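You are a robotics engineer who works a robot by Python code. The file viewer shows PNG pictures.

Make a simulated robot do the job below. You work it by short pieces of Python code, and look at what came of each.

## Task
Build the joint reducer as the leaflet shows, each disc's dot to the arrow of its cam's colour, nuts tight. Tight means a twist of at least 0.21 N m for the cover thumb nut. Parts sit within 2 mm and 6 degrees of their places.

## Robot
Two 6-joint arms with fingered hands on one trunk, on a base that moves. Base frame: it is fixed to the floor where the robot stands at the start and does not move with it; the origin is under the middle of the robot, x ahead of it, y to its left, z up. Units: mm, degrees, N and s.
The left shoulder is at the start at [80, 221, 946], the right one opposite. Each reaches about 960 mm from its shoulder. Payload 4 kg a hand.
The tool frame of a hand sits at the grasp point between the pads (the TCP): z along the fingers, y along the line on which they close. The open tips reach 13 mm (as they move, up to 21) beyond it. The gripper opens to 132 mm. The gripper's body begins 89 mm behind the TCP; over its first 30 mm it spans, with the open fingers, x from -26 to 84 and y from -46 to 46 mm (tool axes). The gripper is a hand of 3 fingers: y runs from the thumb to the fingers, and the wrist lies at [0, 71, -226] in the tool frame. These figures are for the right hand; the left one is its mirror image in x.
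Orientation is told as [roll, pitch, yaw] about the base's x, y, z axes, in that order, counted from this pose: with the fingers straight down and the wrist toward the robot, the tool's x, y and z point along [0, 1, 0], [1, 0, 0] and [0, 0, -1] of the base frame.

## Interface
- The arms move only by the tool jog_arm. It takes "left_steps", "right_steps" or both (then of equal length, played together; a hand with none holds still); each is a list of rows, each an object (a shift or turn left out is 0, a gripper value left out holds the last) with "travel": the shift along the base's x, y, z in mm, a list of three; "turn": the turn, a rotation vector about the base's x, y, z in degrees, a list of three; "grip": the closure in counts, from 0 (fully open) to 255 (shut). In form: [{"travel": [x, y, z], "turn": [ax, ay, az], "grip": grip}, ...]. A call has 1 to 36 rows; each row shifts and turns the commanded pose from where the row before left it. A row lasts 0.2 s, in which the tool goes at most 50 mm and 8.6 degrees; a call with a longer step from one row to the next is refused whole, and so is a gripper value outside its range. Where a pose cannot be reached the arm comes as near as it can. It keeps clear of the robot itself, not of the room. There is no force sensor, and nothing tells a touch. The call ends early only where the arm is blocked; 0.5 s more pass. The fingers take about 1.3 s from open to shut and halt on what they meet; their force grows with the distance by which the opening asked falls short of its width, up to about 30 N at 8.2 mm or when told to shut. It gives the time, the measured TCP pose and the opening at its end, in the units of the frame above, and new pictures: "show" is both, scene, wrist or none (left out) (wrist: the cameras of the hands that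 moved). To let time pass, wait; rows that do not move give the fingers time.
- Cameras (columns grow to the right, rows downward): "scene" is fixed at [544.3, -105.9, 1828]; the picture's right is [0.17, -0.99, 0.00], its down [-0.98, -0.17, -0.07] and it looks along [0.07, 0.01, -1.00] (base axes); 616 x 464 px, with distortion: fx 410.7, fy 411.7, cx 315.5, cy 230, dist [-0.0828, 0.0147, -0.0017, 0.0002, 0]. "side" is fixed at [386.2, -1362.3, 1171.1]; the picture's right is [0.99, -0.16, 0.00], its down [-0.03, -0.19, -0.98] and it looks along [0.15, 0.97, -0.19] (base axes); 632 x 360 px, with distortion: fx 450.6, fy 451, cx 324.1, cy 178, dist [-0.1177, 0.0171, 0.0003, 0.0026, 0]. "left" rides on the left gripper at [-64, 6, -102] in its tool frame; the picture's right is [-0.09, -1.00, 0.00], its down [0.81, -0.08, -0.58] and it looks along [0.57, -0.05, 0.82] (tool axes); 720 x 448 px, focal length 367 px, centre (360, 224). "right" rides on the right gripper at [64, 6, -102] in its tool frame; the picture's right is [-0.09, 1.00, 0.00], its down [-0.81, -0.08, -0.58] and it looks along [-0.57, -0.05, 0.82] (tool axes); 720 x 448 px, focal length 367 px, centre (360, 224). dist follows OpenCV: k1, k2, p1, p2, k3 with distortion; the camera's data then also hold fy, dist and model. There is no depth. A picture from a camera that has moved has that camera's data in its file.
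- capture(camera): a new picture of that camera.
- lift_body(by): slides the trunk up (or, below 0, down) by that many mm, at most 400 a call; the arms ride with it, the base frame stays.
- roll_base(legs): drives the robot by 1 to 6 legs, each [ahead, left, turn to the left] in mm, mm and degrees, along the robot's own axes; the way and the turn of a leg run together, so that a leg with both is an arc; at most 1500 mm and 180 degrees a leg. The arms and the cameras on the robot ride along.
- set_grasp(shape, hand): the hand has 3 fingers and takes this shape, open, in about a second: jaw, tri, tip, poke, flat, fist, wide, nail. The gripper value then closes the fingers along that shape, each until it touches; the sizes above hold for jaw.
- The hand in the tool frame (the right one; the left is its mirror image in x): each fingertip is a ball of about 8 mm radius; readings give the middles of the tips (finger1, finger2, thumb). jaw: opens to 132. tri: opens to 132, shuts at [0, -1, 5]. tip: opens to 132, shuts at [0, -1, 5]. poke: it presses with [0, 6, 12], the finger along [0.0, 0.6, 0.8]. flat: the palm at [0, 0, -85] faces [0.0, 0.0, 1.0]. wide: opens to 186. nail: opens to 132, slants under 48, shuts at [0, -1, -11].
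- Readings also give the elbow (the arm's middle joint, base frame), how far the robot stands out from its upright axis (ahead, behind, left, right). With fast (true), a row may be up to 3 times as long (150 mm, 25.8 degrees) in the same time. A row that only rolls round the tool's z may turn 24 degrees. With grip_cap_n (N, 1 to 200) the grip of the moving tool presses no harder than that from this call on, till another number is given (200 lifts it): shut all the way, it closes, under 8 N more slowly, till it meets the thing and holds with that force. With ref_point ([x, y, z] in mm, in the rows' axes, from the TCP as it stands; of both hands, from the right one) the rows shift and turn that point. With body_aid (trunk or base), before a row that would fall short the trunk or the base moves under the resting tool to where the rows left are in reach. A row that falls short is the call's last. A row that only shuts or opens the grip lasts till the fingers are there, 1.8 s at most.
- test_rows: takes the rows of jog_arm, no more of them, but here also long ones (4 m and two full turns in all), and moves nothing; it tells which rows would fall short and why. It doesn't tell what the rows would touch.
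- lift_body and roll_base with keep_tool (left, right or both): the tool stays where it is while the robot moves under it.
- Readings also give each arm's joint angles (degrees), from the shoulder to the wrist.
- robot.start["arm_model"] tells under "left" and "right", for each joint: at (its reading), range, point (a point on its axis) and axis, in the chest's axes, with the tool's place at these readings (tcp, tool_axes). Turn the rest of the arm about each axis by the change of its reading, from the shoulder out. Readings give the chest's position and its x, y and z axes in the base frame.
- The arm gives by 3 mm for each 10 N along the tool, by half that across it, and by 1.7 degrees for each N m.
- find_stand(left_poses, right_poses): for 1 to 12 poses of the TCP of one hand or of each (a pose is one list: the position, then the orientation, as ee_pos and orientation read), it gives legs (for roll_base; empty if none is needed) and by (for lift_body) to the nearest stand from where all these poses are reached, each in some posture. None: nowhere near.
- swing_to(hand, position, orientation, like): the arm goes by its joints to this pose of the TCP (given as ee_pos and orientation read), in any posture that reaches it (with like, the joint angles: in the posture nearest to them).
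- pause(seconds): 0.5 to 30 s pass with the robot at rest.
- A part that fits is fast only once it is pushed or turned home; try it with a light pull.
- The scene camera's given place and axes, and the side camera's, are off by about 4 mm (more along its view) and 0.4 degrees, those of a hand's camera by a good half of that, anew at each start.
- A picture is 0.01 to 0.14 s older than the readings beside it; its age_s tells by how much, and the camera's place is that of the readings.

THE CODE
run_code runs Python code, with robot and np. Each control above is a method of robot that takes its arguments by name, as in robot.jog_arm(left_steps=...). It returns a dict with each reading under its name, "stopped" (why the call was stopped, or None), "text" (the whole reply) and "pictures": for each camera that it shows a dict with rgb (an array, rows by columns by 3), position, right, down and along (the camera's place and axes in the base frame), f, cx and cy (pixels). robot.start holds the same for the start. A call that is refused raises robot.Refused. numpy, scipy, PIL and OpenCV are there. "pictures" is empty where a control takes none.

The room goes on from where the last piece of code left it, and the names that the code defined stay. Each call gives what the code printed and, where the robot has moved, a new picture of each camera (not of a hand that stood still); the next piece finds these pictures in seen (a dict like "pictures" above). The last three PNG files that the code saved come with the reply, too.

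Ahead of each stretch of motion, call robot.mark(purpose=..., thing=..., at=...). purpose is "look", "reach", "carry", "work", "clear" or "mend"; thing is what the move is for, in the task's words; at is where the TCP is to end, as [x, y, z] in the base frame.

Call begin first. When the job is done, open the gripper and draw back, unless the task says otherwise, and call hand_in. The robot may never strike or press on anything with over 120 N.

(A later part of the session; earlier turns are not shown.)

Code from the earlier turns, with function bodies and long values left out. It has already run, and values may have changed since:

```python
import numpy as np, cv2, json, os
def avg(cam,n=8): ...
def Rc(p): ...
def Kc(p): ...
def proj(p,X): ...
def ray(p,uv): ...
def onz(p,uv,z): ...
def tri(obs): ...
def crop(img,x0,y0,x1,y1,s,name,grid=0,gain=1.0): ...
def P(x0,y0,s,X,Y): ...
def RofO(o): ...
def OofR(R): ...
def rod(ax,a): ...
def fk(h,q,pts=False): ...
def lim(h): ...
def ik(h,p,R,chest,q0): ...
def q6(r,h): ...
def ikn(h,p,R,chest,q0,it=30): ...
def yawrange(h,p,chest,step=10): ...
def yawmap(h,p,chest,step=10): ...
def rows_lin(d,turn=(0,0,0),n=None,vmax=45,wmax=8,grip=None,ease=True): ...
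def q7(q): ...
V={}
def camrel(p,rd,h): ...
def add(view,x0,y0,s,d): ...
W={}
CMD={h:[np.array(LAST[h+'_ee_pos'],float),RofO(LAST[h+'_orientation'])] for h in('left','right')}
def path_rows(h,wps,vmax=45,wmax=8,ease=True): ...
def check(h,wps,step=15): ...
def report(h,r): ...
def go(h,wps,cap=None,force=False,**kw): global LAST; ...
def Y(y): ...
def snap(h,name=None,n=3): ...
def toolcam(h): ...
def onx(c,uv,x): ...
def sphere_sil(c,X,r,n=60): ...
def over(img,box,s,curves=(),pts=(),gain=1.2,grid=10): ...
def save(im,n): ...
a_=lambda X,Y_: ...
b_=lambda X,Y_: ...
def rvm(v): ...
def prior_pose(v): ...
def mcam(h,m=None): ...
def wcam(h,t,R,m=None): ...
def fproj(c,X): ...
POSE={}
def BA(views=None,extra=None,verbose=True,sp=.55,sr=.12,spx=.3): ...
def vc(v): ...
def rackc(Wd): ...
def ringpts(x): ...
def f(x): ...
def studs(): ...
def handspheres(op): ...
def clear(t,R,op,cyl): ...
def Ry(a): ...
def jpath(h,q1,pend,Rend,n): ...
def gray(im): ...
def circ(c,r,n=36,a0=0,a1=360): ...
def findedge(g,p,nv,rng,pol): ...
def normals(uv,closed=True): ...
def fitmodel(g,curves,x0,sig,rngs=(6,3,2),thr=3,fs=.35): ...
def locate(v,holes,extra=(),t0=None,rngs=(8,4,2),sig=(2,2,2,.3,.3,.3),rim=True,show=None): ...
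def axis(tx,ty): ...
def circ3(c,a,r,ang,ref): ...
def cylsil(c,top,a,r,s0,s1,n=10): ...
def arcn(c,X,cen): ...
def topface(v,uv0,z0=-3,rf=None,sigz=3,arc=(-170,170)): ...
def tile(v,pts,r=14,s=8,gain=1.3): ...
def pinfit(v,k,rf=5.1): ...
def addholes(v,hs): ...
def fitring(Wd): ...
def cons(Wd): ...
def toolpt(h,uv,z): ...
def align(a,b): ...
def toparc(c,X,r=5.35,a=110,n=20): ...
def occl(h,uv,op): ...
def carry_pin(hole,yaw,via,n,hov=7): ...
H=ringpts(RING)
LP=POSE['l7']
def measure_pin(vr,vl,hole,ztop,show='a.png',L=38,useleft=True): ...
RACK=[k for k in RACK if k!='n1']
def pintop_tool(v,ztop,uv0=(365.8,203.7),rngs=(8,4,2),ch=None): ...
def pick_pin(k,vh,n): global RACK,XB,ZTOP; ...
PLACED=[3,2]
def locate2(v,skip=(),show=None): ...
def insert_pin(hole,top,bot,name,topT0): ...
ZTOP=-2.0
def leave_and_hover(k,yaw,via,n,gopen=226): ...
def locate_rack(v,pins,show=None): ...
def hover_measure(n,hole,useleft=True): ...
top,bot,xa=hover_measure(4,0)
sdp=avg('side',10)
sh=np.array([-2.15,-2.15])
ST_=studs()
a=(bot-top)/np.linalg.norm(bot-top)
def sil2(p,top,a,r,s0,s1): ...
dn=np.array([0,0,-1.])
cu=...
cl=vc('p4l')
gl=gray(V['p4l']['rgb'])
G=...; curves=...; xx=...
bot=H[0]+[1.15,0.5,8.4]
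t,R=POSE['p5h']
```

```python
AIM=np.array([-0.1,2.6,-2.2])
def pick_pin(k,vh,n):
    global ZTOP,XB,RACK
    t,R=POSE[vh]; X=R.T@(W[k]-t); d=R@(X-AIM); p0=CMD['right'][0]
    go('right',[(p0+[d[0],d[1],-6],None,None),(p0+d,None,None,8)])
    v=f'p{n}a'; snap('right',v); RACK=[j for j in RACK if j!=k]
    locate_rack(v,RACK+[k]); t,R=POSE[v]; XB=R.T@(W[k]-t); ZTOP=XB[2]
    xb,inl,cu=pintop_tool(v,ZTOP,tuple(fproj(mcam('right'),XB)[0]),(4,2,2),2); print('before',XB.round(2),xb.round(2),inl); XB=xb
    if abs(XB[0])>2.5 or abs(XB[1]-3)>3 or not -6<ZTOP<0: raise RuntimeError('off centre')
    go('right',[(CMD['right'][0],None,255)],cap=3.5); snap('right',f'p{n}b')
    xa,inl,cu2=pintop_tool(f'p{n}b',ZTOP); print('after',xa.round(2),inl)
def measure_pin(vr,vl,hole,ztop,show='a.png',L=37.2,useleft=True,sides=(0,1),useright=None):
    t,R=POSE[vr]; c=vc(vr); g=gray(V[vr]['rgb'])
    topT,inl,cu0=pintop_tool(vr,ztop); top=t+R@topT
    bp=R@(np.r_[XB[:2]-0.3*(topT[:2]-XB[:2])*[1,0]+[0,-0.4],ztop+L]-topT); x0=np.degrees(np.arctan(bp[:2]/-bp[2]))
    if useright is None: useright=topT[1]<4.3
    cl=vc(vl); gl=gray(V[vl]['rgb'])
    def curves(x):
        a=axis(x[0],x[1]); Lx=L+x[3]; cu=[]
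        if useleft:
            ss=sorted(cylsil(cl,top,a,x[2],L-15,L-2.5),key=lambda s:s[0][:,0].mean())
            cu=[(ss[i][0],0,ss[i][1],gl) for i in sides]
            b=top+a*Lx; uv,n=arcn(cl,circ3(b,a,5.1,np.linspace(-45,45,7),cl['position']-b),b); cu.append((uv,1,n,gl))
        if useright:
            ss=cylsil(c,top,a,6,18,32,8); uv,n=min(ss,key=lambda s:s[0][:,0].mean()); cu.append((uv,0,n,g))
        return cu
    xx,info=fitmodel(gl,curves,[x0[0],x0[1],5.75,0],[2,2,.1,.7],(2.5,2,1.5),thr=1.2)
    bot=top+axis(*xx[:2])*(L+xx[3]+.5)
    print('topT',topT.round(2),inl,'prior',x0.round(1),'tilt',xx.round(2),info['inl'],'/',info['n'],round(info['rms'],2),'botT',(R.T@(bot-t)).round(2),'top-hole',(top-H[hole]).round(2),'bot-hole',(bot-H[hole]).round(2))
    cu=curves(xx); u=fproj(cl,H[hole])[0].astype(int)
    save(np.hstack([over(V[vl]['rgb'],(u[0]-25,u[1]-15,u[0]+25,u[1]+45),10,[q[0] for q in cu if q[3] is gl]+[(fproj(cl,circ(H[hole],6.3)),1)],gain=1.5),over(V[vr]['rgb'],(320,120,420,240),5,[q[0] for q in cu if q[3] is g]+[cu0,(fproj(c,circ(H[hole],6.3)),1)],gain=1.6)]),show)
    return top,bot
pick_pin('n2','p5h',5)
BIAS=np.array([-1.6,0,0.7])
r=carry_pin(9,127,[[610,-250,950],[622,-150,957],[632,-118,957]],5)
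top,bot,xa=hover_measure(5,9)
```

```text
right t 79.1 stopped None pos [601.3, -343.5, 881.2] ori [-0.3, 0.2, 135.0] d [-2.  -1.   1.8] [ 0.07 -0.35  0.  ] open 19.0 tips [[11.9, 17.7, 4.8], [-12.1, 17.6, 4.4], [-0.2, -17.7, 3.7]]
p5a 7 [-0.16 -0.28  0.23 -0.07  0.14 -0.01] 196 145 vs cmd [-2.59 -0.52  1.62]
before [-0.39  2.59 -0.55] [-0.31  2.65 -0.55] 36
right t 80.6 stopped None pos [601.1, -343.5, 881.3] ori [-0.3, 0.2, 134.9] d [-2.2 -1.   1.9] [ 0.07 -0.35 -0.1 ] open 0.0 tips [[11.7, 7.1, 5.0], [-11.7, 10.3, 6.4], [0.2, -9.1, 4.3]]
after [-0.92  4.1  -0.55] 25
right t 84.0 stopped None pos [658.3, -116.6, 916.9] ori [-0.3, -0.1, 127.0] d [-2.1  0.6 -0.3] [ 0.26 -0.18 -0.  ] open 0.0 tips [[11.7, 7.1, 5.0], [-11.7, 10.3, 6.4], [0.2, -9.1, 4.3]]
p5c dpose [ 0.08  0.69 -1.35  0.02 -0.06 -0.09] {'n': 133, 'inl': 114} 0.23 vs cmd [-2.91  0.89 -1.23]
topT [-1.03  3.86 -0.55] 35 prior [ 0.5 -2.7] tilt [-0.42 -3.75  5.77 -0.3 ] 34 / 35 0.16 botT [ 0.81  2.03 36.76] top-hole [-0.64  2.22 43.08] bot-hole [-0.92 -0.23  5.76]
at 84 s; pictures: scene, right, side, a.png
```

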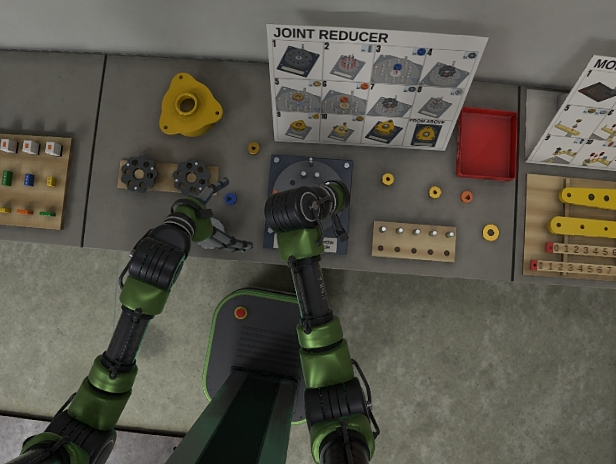

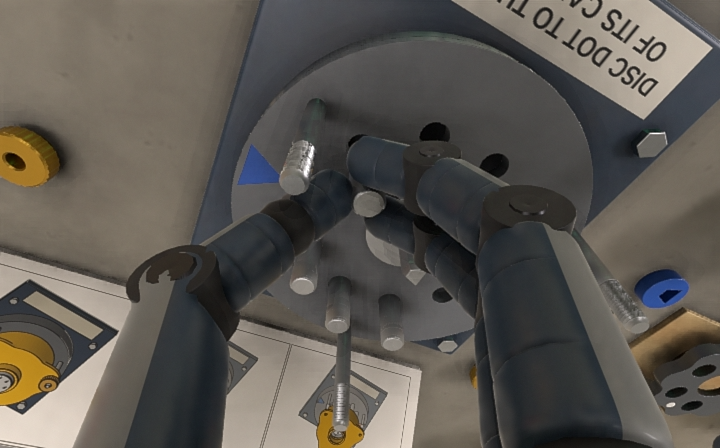

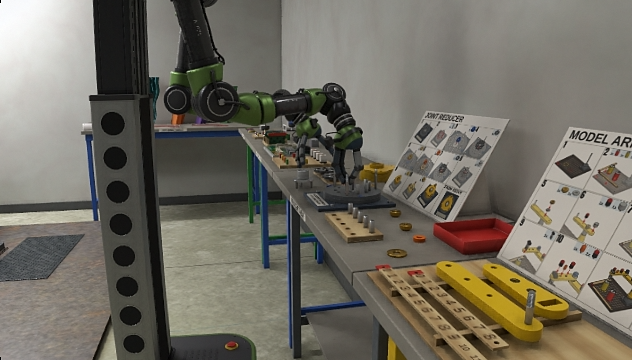

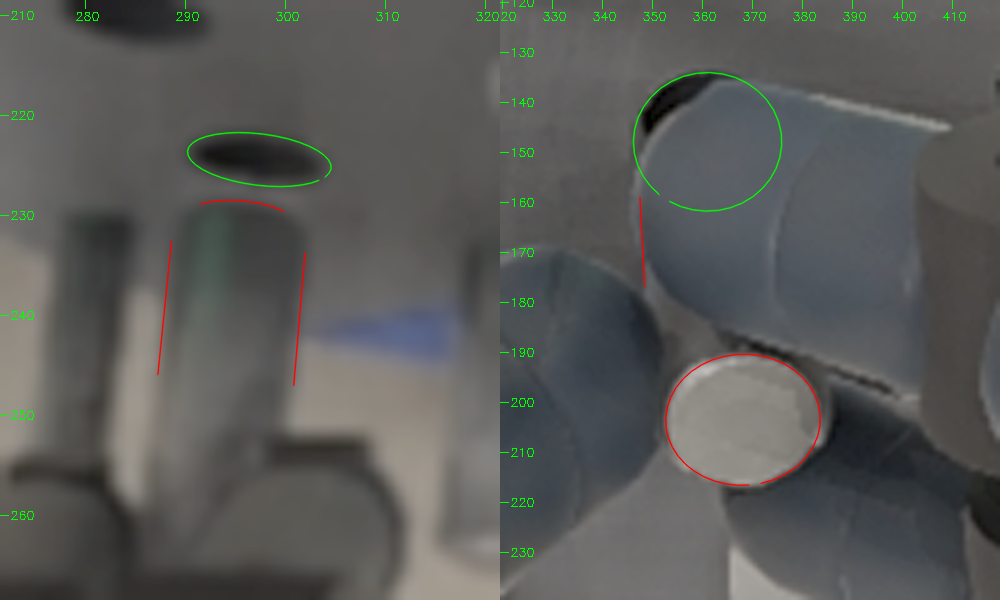

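```python
insert_pin(9,top,bot,'p5d',xa)
RBIAS=np.array([-2.4,-0.4,0.5])
leave_and_hover('f4',130,[[648,-190,952]],6)
snap('right','p6h'); locate_rack('p6h',RACK); t,R=POSE['p6h']; print((R.T@(W['f4']-t)).round(2))
```

```text
right t 85.8 stopped None pos [658.8, -118.6, 904.9] ori [-0.3, -0.1, 127.0] d [-2.3  0.1  2.2] [ 0.26 -0.18 -0.  ] open 0.0 tips [[12.5, 5.9, 4.4], [-11.7, 10.3, 6.4], [0.2, -9.1, 4.3]]
p5d dpose [-0.27 -0.21 -0.9   0.02 -0.02  0.05] {'n': 116, 'inl': 96} 0.24 vs cmd [-2.34  0.15  0.27]
shift in grip [-0.02 -0.3   0.  ] 36 top-hole [ 0.84 -0.24 30.12] OK
right t 86.9 stopped None pos [659.0, -118.5, 905.0] ori [-0.3, -0.1, 127.0] d [-2.1  0.2  2.3] [ 0.26 -0.18 -0.  ] open 15.6 tips [[12.4, 15.6, 5.2], [-11.8, 15.9, 6.1], [-0.3, -16.4, 3.6]]
right t 89.3 stopped None pos [639.3, -259.8, 899.1] ori [0.1, 0.0, 129.9] d [-0.5 -0.6 -0.9] [-0.06  0.08 -0.1 ] open 18.9 tips [[12.5, 16.6, 5.8], [-12.0, 17.0, 6.5], [0.0, -19.4, 4.0]]
p6h 4 [-0.35 -1.    1.13 -0.04 -0.04 -0.02] 105 57 vs cmd [-1.57 -2.03  0.64]
[-0.44  4.82 19.02]
at 89 s; pictures: scene, right, side, b.png
```

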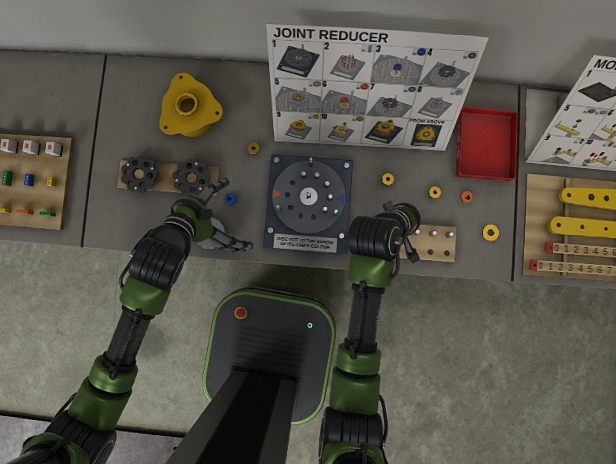

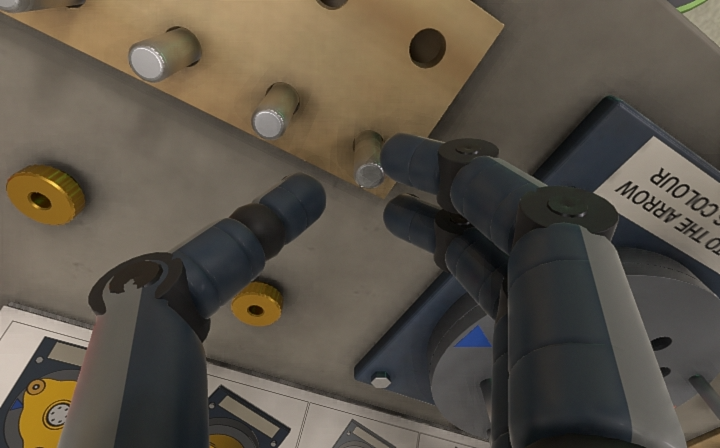

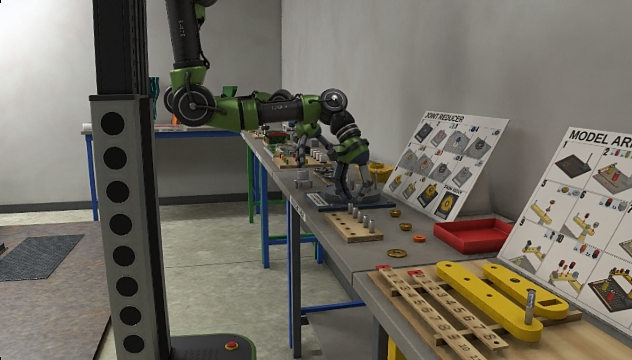

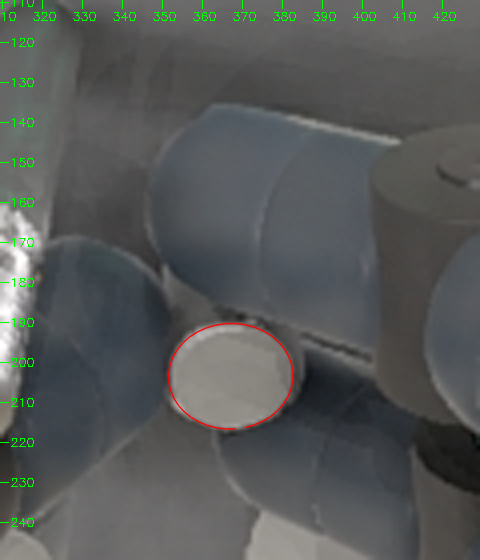

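```python
pick_pin('f4','p6h',6)
BIAS=np.array([-1.8,-0.3,0.5])
r=carry_pin(4,88,[[672,-190,950],[695,-120,957]],6)
top,bot,xa=hover_measure(6,4)
```

```text
right t 90.4 stopped None pos [637.1, -259.3, 879.5] ori [0.1, 0.0, 129.9] d [-1.5 -2.   0.7] [-0.06  0.08 -0.1 ] open 18.9 tips [[12.5, 16.6, 5.8], [-12.0, 17.0, 6.5], [0.0, -19.4, 4.0]]
p6a 4 [-0.51  0.14  0.68 -0.08 -0.06  0.01] 112 58 vs cmd [-2.42 -1.05  1.89]
before [-0.13  1.3  -0.95] [-0.52  1.11 -0.95] 33
right t 91.8 stopped None pos [637.1, -259.3, 879.4] ori [0.1, 0.0, 129.9] d [-1.5 -2.   0.6] [-0.06  0.08 -0.1 ] open 1.2 tips [[11.7, 8.2, 5.0], [-12.0, 5.5, 4.6], [-0.4, -10.0, 3.9]]
after [-0.41  2.18 -0.95] 32
right t 94.9 stopped None pos [706.0, -31.4, 917.3] ori [0.1, 0.2, 87.8] d [-3.8  0.4  0.3] [-0.2   0.11 -0.2 ] open 0.8 tips [[11.7, 8.2, 5.0], [-10.8, 5.5, 5.2], [-0.4, -10.0, 3.9]]
p6c dpose [ 0.11 -0.13 -0.3   0.15 -0.09 -0.15] {'n': 106, 'inl': 76} 0.24 vs cmd [-3.54 -0.27  0.44]
topT [-0.09  2.43 -0.95] 30 prior [ 0.7 -2.8] tilt [-0.6  -2.39  5.84 -0.71] 27 / 30 0.2 botT [ 0.21  0.94 36.01] top-hole [-1.36 -0.75 44.93] bot-hole [-1.75 -2.3   7.98]
at 95 s; pictures: scene, right, side, a.png
```

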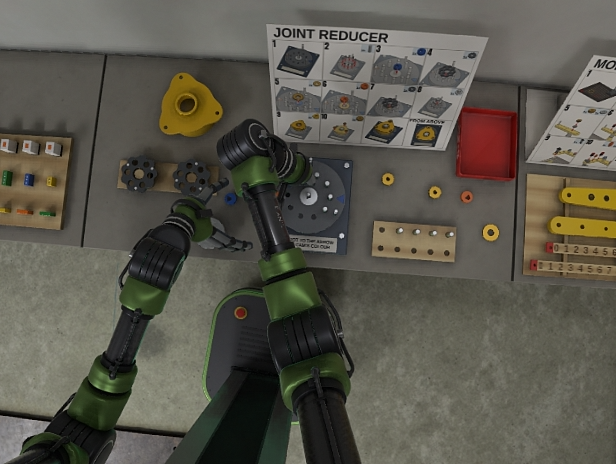

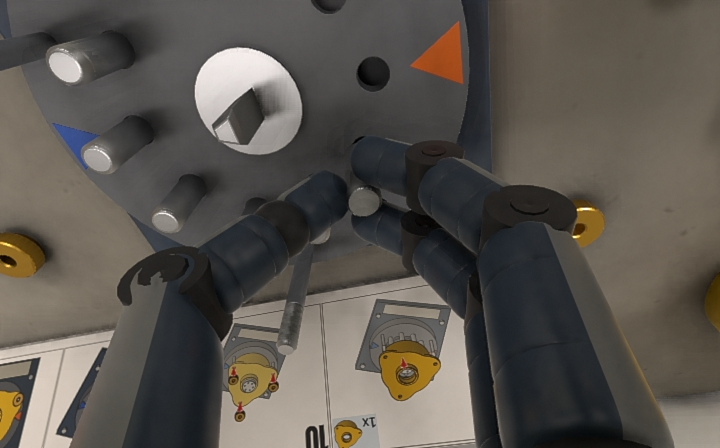

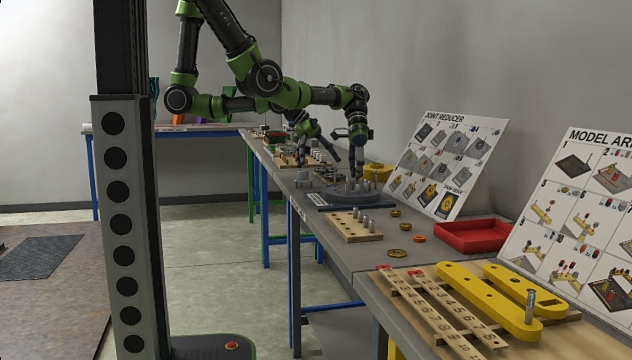

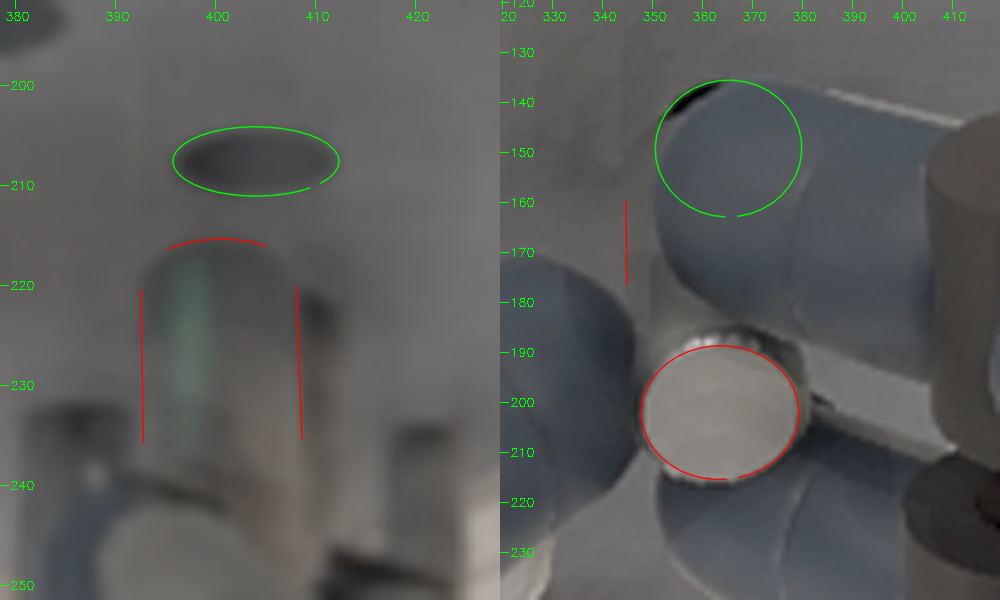

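```python
def near_and_insert(n,hole,top,bot,xa):
    eb=bot-H[hole]
    if np.hypot(eb[0],eb[1])>1.5:
        t,R=POSE[f'p{n}c']; bT=R.T@(bot-t); tT=R.T@(top-t)
        go('right',[(CMD['right'][0]-eb+[0,0,2.8],None,None,4)],ease=False)
        snap('right',f'p{n}e'); locate2(f'p{n}e',skip=[hole]); t,R=POSE[f'p{n}e']; top=t+R@tT; bot=t+R@bT; print('near: bot-hole',(bot-H[hole]).round(2))
    insert_pin(hole,top,bot,f'p{n}d',xa)
near_and_insert(6,4,top,bot,xa)
leave_and_hover('f3',130,[[690,-120,953],[655,-240,948]],7)
snap('right','p7h'); locate_rack('p7h',RACK); t,R=POSE['p7h']; print((R.T@(W['f3']-t)).round(2))
```

```text
right t 95.6 stopped None pos [709.4, -29.4, 911.8] ori [0.0, 0.2, 87.8] d [-2.2  0.2  0. ] [-0.2   0.01 -0.2 ] open 0.8 tips [[11.7, 8.2, 5.0], [-10.8, 5.5, 5.2], [-0.4, -10.0, 3.9]]
p6e dpose [-0.43  0.06  0.35  0.18 -0.06 -0.28] {'n': 105, 'inl': 77} 0.28 vs cmd [-2.61 -0.4   0.06]
near: bot-hole [ 0.97 -0.1   2.42]
right t 97.0 stopped None pos [709.2, -30.0, 901.3] ori [-0.1, 0.2, 87.8] d [-1.2  0.5  0.6] [-0.2  -0.09 -0.2 ] open 0.7 tips [[11.7, 8.2, 5.0], [-10.8, 5.5, 5.2], [-0.4, -10.0, 3.9]]
p6d dpose [-0.42 -0.15 -0.18  0.03 -0.01 -0.16] {'n': 79, 'inl': 62} 0.2 vs cmd [-1.65  0.58  0.42]
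shift in grip [-0.15 -0.08  0.  ] 33 top-hole [ 1.2   1.34 28.62] OK
right t 98.0 stopped None pos [709.3, -30.1, 901.3] ori [0.1, 0.2, 87.7] d [-1.1  0.4  0.6] [-0.2   0.11 -0.3 ] open 16.2 tips [[12.0, 15.4, 5.1], [-11.7, 15.6, 5.4], [0.0, -15.7, 4.2]]
right t 101.4 stopped None pos [641.4, -299.7, 899.3] ori [-0.1, 0.1, 130.1] d [-2.2 -0.7 -0.7] [-0.01 -0.14  0.1 ] open 19.7 tips [[12.3, 17.9, 4.3], [-12.6, 17.2, 5.8], [-0.1, -18.2, 3.9]]
p7h 5 [-0.67 -0.41  1.27 -0.    0.    0.04] 140 97 vs cmd [-2.97 -0.74  0.85]
[-0.61  2.93 19.24]
at 101 s; pictures: scene, right, side, b.png
```

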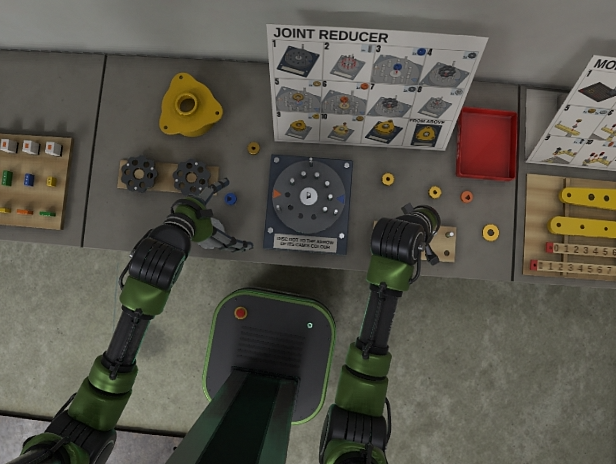

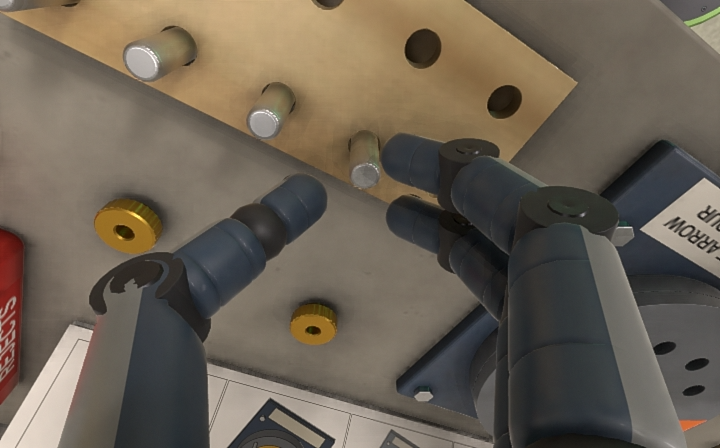

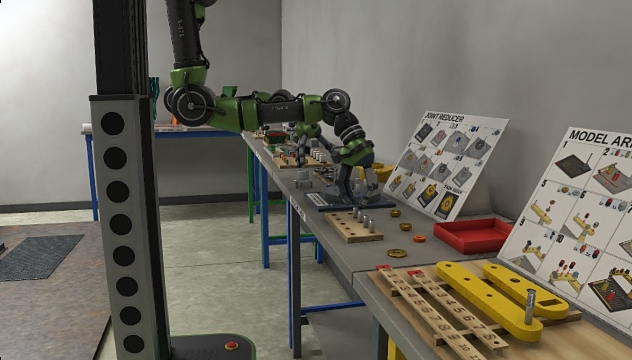

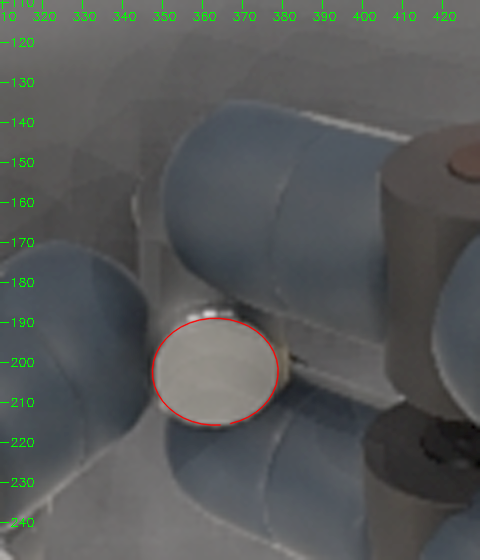

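```python
pick_pin('f3','p7h',7)
BIAS=np.array([-2.4,0,0.4])
r=carry_pin(5,100,[[665,-220,950],[682,-140,957]],7)
top,bot,xa=hover_measure(7,5)
```

```text
right t 102.4 stopped None pos [642.2, -298.9, 879.4] ori [-0.1, 0.1, 130.0] d [-1.6 -0.5  0.8] [-0.01 -0.14  0.  ] open 19.7 tips [[12.3, 17.9, 4.3], [-12.6, 17.2, 5.8], [-0.1, -18.2, 3.9]]
p7a 5 [-0.51 -0.2   0.81 -0.01 -0.    0.09] 140 95 vs cmd [-2.61 -0.52  1.26]
before [ 0.31  2.67 -1.79] [-0.02  2.6  -1.79] 29
right t 103.9 stopped None pos [642.2, -298.8, 879.3] ori [-0.1, 0.1, 130.0] d [-1.6 -0.4  0.7] [-0.01 -0.14  0.  ] open 0.9 tips [[12.0, 6.9, 5.1], [-11.8, 7.4, 4.1], [0.6, -9.7, 4.4]]
after [-0.94  2.42 -1.79] 37
right t 107.3 stopped None pos [679.0, -24.3, 918.8] ori [-0.1, -0.1, 100.3] d [-2.   0.9  2.6] [ 0.12 -0.08  0.3 ] open 0.7 tips [[12.0, 6.9, 5.1], [-11.8, 7.4, 4.1], [0.6, -9.7, 4.4]]
p7c dpose [-0.14 -0.14 -0.21  0.03 -0.04 -0.2 ] {'n': 157, 'inl': 135} 0.24 vs cmd [-1.68  1.    1.59]
topT [-0.99  2.7  -1.79] 34 prior [-1.8 -1. ] tilt [-3.13 -0.    5.84 -0.63] 30 / 31 0.23 botT [ 1.01  3.   35.23] top-hole [ 2.07  0.73 46.2 ] bot-hole [0.05 0.73 9.18]
at 107 s; pictures: scene, right, side, a.png
```

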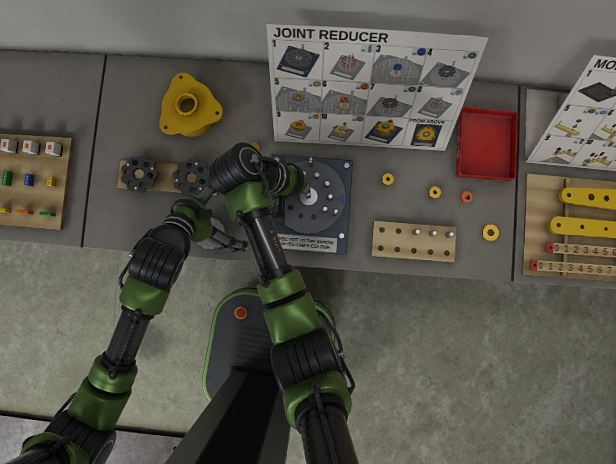

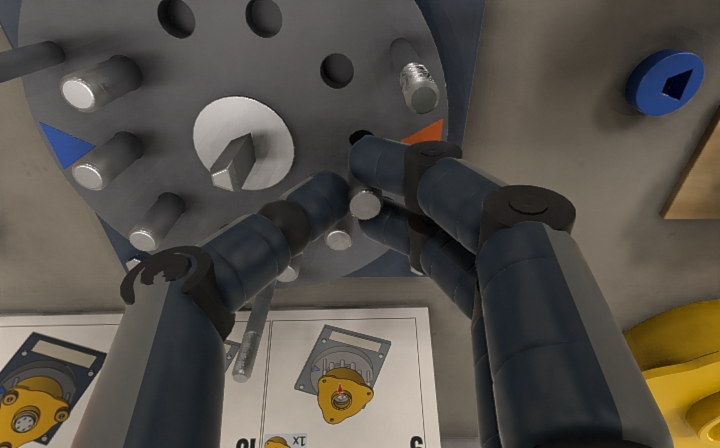

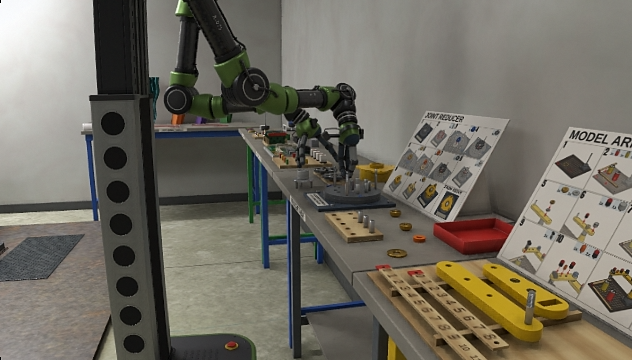

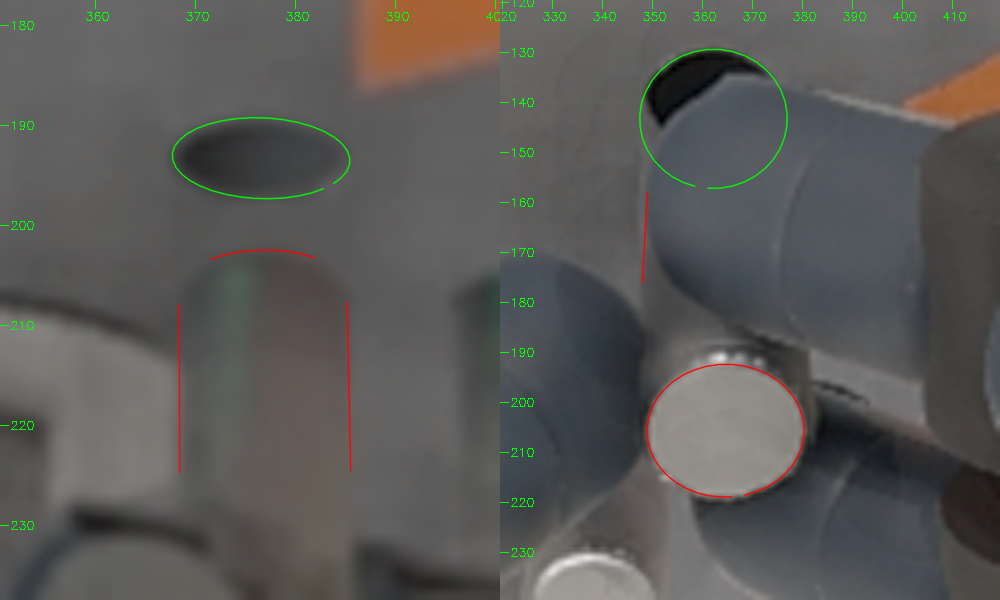

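```python
near_and_insert(7,5,top,bot,xa)
leave_and_hover('f2',130,[[682,-130,953],[655,-280,946]],8)
snap('right','p8h'); locate_rack('p8h',RACK); t,R=POSE['p8h']; print((R.T@(W['f2']-t)).round(2))
pick_pin('f2','p8h',8)
BIAS=np.array([-2.4,-0.5,0.2])
r=carry_pin(8,178,[[622,-250,950],[615,-140,957]],8)
top,bot,xa=hover_measure(8,8)
```

```text
right t 108.8 stopped None pos [676.9, -24.6, 900.7] ori [-0.2, -0.1, 100.3] d [-2.6  1.3  2.4] [ 0.13 -0.18  0.3 ] open 0.6 tips [[11.8, 5.0, 4.6], [-11.8, 7.4, 4.1], [-0.2, -7.6, 2.9]]
p7d dpose [ 0.44  0.61  0.13 -0.07  0.01 -0.13] {'n': 180, 'inl': 148} 0.29 vs cmd [-1.33  1.12  2.42]
shift in grip [-0.86  2.05  0.  ] 18 top-hole [ 1.44  2.29 29.15] CHECK
Traceback (most recent call last):
  File "code59", line 2, in <module>
    near_and_insert(7,5,top,bot,xa)
    ~~~~~~~~~~~~~~~^^^^^^^^^^^^^^^^
  File "code57", line 8, in near_and_insert
    insert_pin(hole,top,bot,f'p{n}d',xa)
    ~~~~~~~~~~^^^^^^^^^^^^^^^^^^^^^^^^^^
  File "code50", line 11, in insert_pin
    if not ok: raise RuntimeError('check pin')
               ^^^^^^^^^^^^^^^^^^^^^^^^^^^^^^^
RuntimeError: check pin
at 109 s; pictures: scene, right, side, b.png
```

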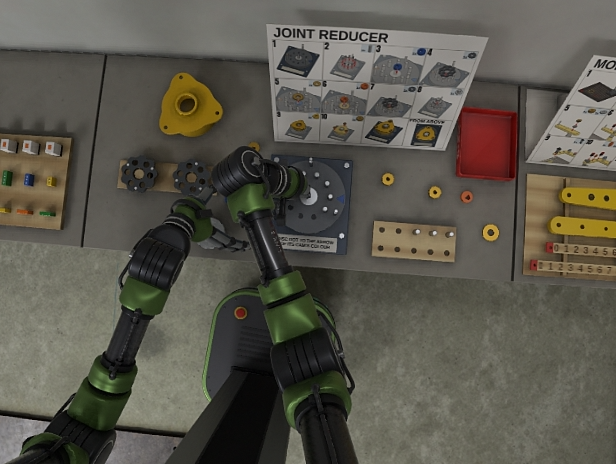

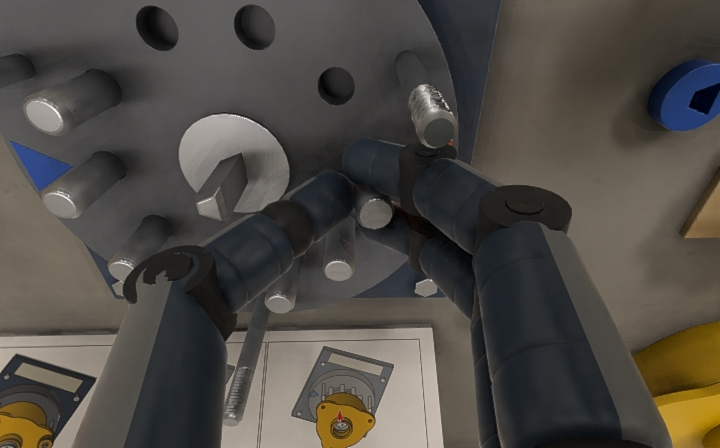

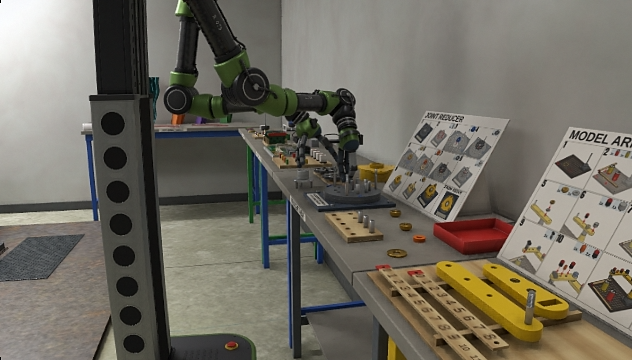

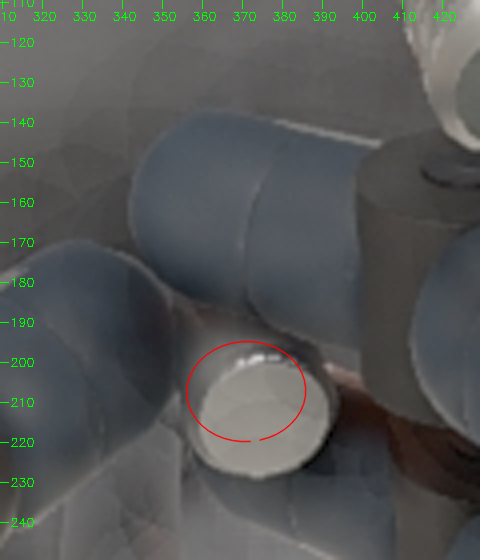

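```python
snap('left','p7m',8); POSE['p7m']=LP; cl=vc('p7m'); t,R=POSE['p7d']
for z in(-2,-4,-6,-8,-10):
    X=toolpt('right',(375.6,214.6),z); print(z,X.round(2),(t+R@X-H[5]).round(2))
save(np.hstack([over(V['p7m']['rgb'],(350,180,405,245),12,[fproj(cl,circ(H[5],6.3))]+[u for u,n in cylsil(cl,H[5]+[0,0,29],np.array([0,0,-1.]),6,0,29)],gain=1.6,grid=5),over(V['p7m']['rgb'],(350,180,405,245),12,gain=1.6,grid=5)]),'a.png')
sdp=avg('side',8); save(over(sdp['rgb'],(330,165,375,200),20,[proj(sdp,circ(H[5],6.3))+sh],gain=1.5,grid=5),'c.png')
```

```text
-2 [-4.57  6.04 -2.  ] [ 3.88  4.04 29.37]
-4 [-3.22  6.07 -4.  ] [ 2.55  3.83 31.37]
-6 [-1.88  6.1  -6.  ] [ 1.23  3.62 33.36]
-8 [-0.54  6.12 -8.  ] [-0.1   3.41 35.36]
-10 [  0.8    6.15 -10.  ] [-1.43  3.19 37.36]
at 109 s; pictures: a.png, c.png
```

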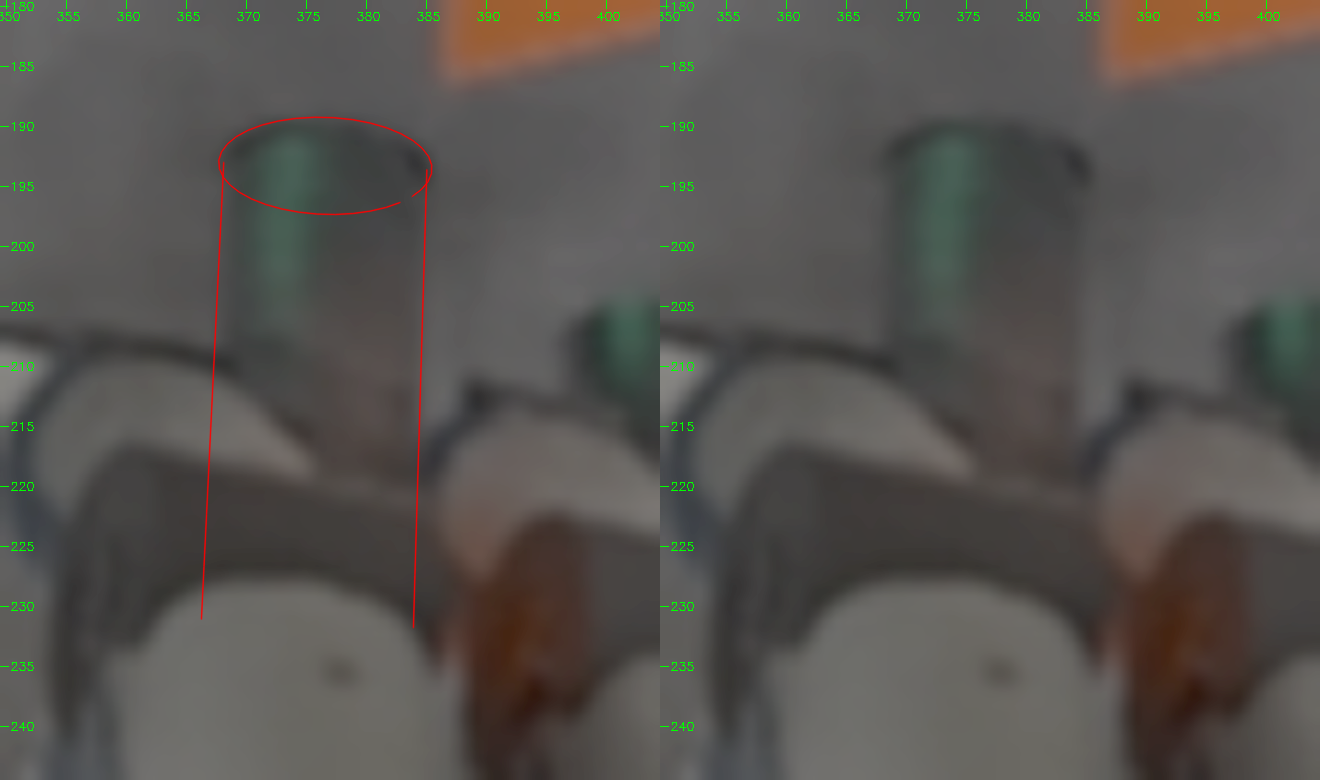

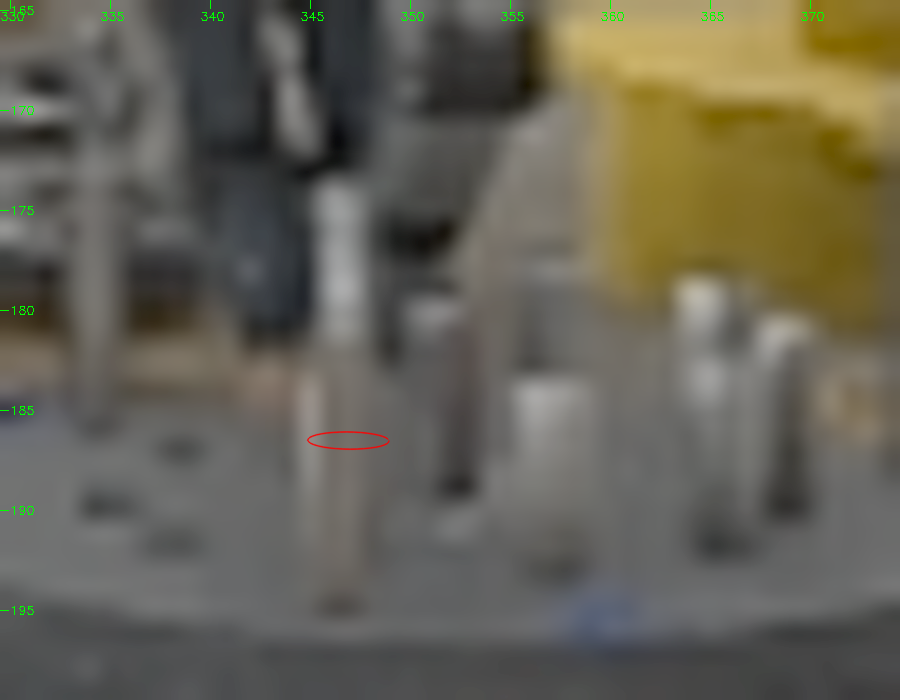

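```python
robot.mark(purpose='mend',thing='ring pin 7',at=[678,-28,894])
p0=CMD['right'][0]
go('right',[(p0+[0.4,-1.8,0.6],None,None,3),(p0+[0.8,-3.4,0],None,None,3),(p0+[0.8,-3.4,-5],None,None,2.5)],ease=False)
snap('right','p7f'); locate2('p7f',skip=[5]); t,R=POSE['p7f']
snap('left','p7n',6)
save(np.hstack([over(V['p7n']['rgb'],(350,180,405,245),10,gain=1.6,grid=5),over(V['p7f']['rgb'],(330,150,430,250),6,gain=1.6)]),'a.png')
```

```text
right t 109.8 stopped None pos [678.3, -29.1, 896.4] ori [-0.1, -0.1, 100.3] d [-2.   0.2  3.1] [ 0.12 -0.08  0.3 ] open 0.2 tips [[12.0, 5.4, 4.9], [-11.8, 7.4, 4.1], [-0.4, -7.2, 4.0]]
p7f dpose [-0.22  1.33 -1.2  -0.06  0.   -0.11] {'n': 171, 'inl': 142} 0.3 vs cmd [-1.75  1.32  1.57]
Traceback (most recent call last):
  File "code61", line 7, in <module>
    save(np.hstack([over(V['p7n']['rgb'],(350,180,405,245),10,gain=1.6,grid=5),over(V['p7f']['rgb'],(330,150,430,250),6,gain=1.6)]),'a.png')
         ~~~~~~~~~^^^^^^^^^^^^^^^^^^^^^^^^^^^^^^^^^^^^^^^^^^^^^^^^^^^^^^^^^^^^^^^^^^^^^^^^^^^^^^^^^^^^^^^^^^^^^^^^^^^^^^^^^^^^^^^^^
ValueError: all the input array dimensions except for the concatenation axis must match exactly, but along dimension 0, the array at index 0 has size 650 and the array at index 1 has size 600
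at 110 s; pictures: scene, right, side
```

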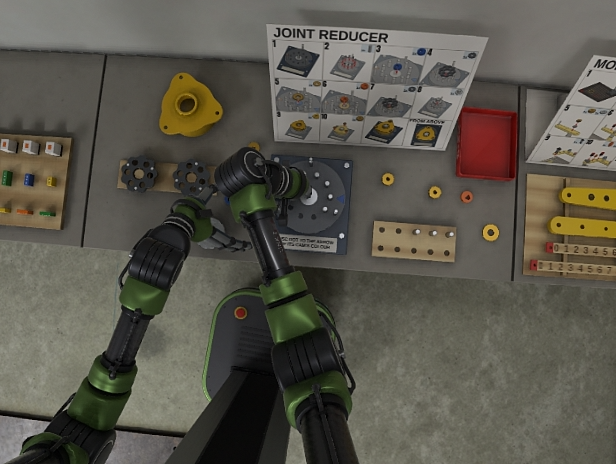

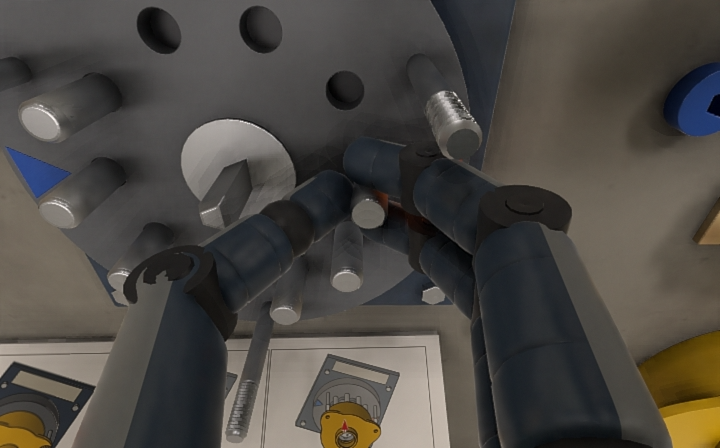

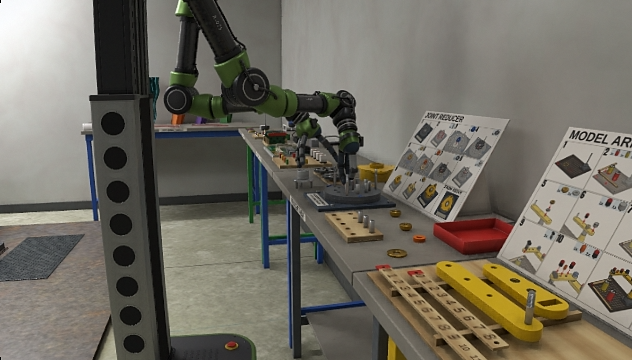

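```python
def hs(*ims):
    h=max(i.shape[0] for i in ims); return np.hstack([np.pad(i,((0,h-i.shape[0]),(0,0),(0,0))) for i in ims])
xt,inl,cu=pintop_tool('p7f',-7,(369.5,214),(3,2,2)); uv=fproj(mcam('right'),xt)[0]; print(uv,inl)
for z in(-4,-6,-8,-10):
    X=toolpt('right',uv,z); print(z,X.round(2),(t+R@X-H[5]).round(2))
save(hs(over(V['p7n']['rgb'],(350,180,405,245),10,gain=1.6,grid=5),over(V['p7f']['rgb'],(330,150,430,250),6,[cu],gain=1.6)),'a.png')
```

```text
[367.79522789 214.72419375] 32
-4 [-3.04  3.54 -4.  ] [ 3.2  -1.9  25.51]
-6 [-1.7   3.62 -6.  ] [ 1.87 -2.06 27.51]
-8 [-0.36  3.69 -8.  ] [ 0.54 -2.22 29.51]
-10 [  0.98   3.77 -10.  ] [-0.79 -2.39 31.51]
at 110 s; pictures: a.png
```

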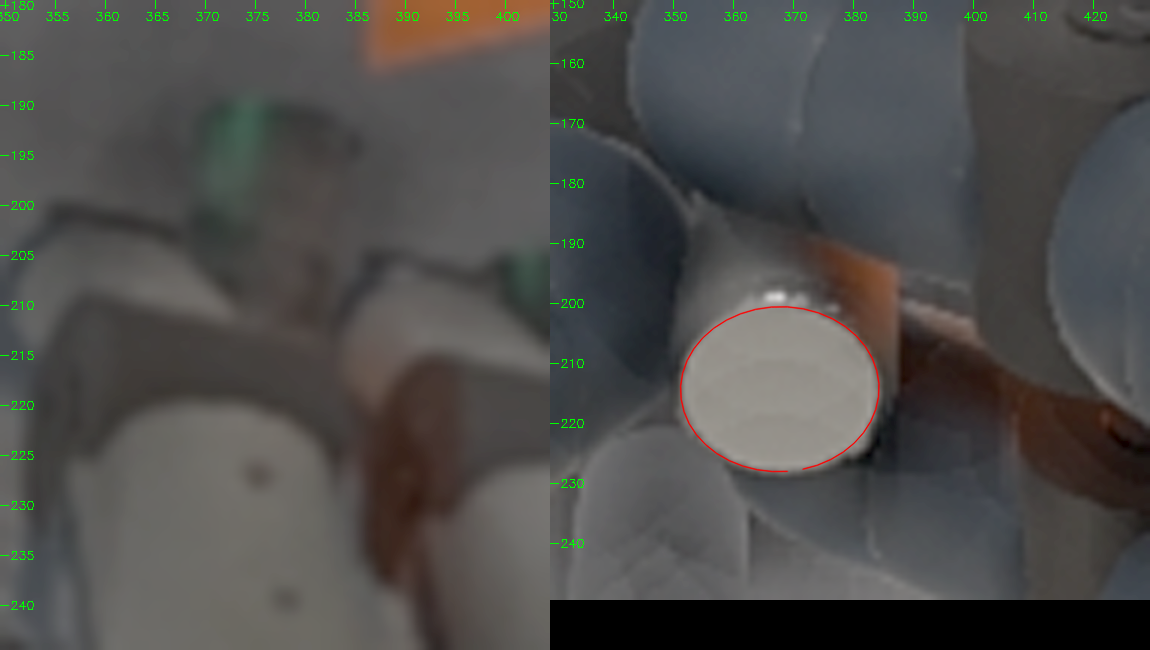

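```python
PLACED.append(5)
robot.mark(purpose='clear',thing='ring pin 7',at=[680,-26,953])
go('right',[(CMD['right'][0]+[0,2,0],None,None)])
leave_and_hover('f2',130,[[682,-130,953],[655,-280,946]],8,gopen=230)
snap('right','p8h'); locate_rack('p8h',RACK); t,R=POSE['p8h']; print((R.T@(W['f2']-t)).round(2))
def showplaced(name,f='a.png'):
    snap('left',name,6); POSE[name]=LP
    save(over(V[name]['rgb'],(260,170,440,280),7,[fproj(vc(name),circ(H[i]+[0,0,29],5.1)) for i in PLACED],gain=1.5),f)
showplaced('p8k')
```

```text
right t 110.5 stopped None pos [677.3, -27.6, 894.8] ori [-0.1, -0.1, 100.3] d [-3.  -0.3  1.5] [ 0.12 -0.08  0.3 ] open 0.2 tips [[12.0, 5.4, 4.9], [-11.8, 7.4, 4.1], [-0.4, -7.2, 4.0]]
right t 111.8 stopped None pos [677.4, -27.3, 895.1] ori [-0.1, -0.1, 100.3] d [-2.9  0.   1.8] [ 0.12 -0.08  0.3 ] open 12.6 tips [[12.1, 13.8, 4.7], [-12.4, 14.7, 5.2], [0.0, -15.2, 4.0]]
right t 115.1 stopped None pos [646.7, -340.0, 900.1] ori [0.0, -0.2, 129.9] d [-0.6 -1.2  0.1] [ 0.15  0.13 -0.1 ] open 18.0 tips [[11.9, 17.6, 5.9], [-11.7, 18.4, 4.7], [0.3, -18.5, 4.3]]
p8h 6 [-0.98 -0.45  0.38 -0.08 -0.03  0.06] 162 119 vs cmd [-1.8  -1.08  0.77]
[-1.000e-02  3.860e+00  1.918e+01]
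at 115 s; pictures: scene, right, side, a.png
```

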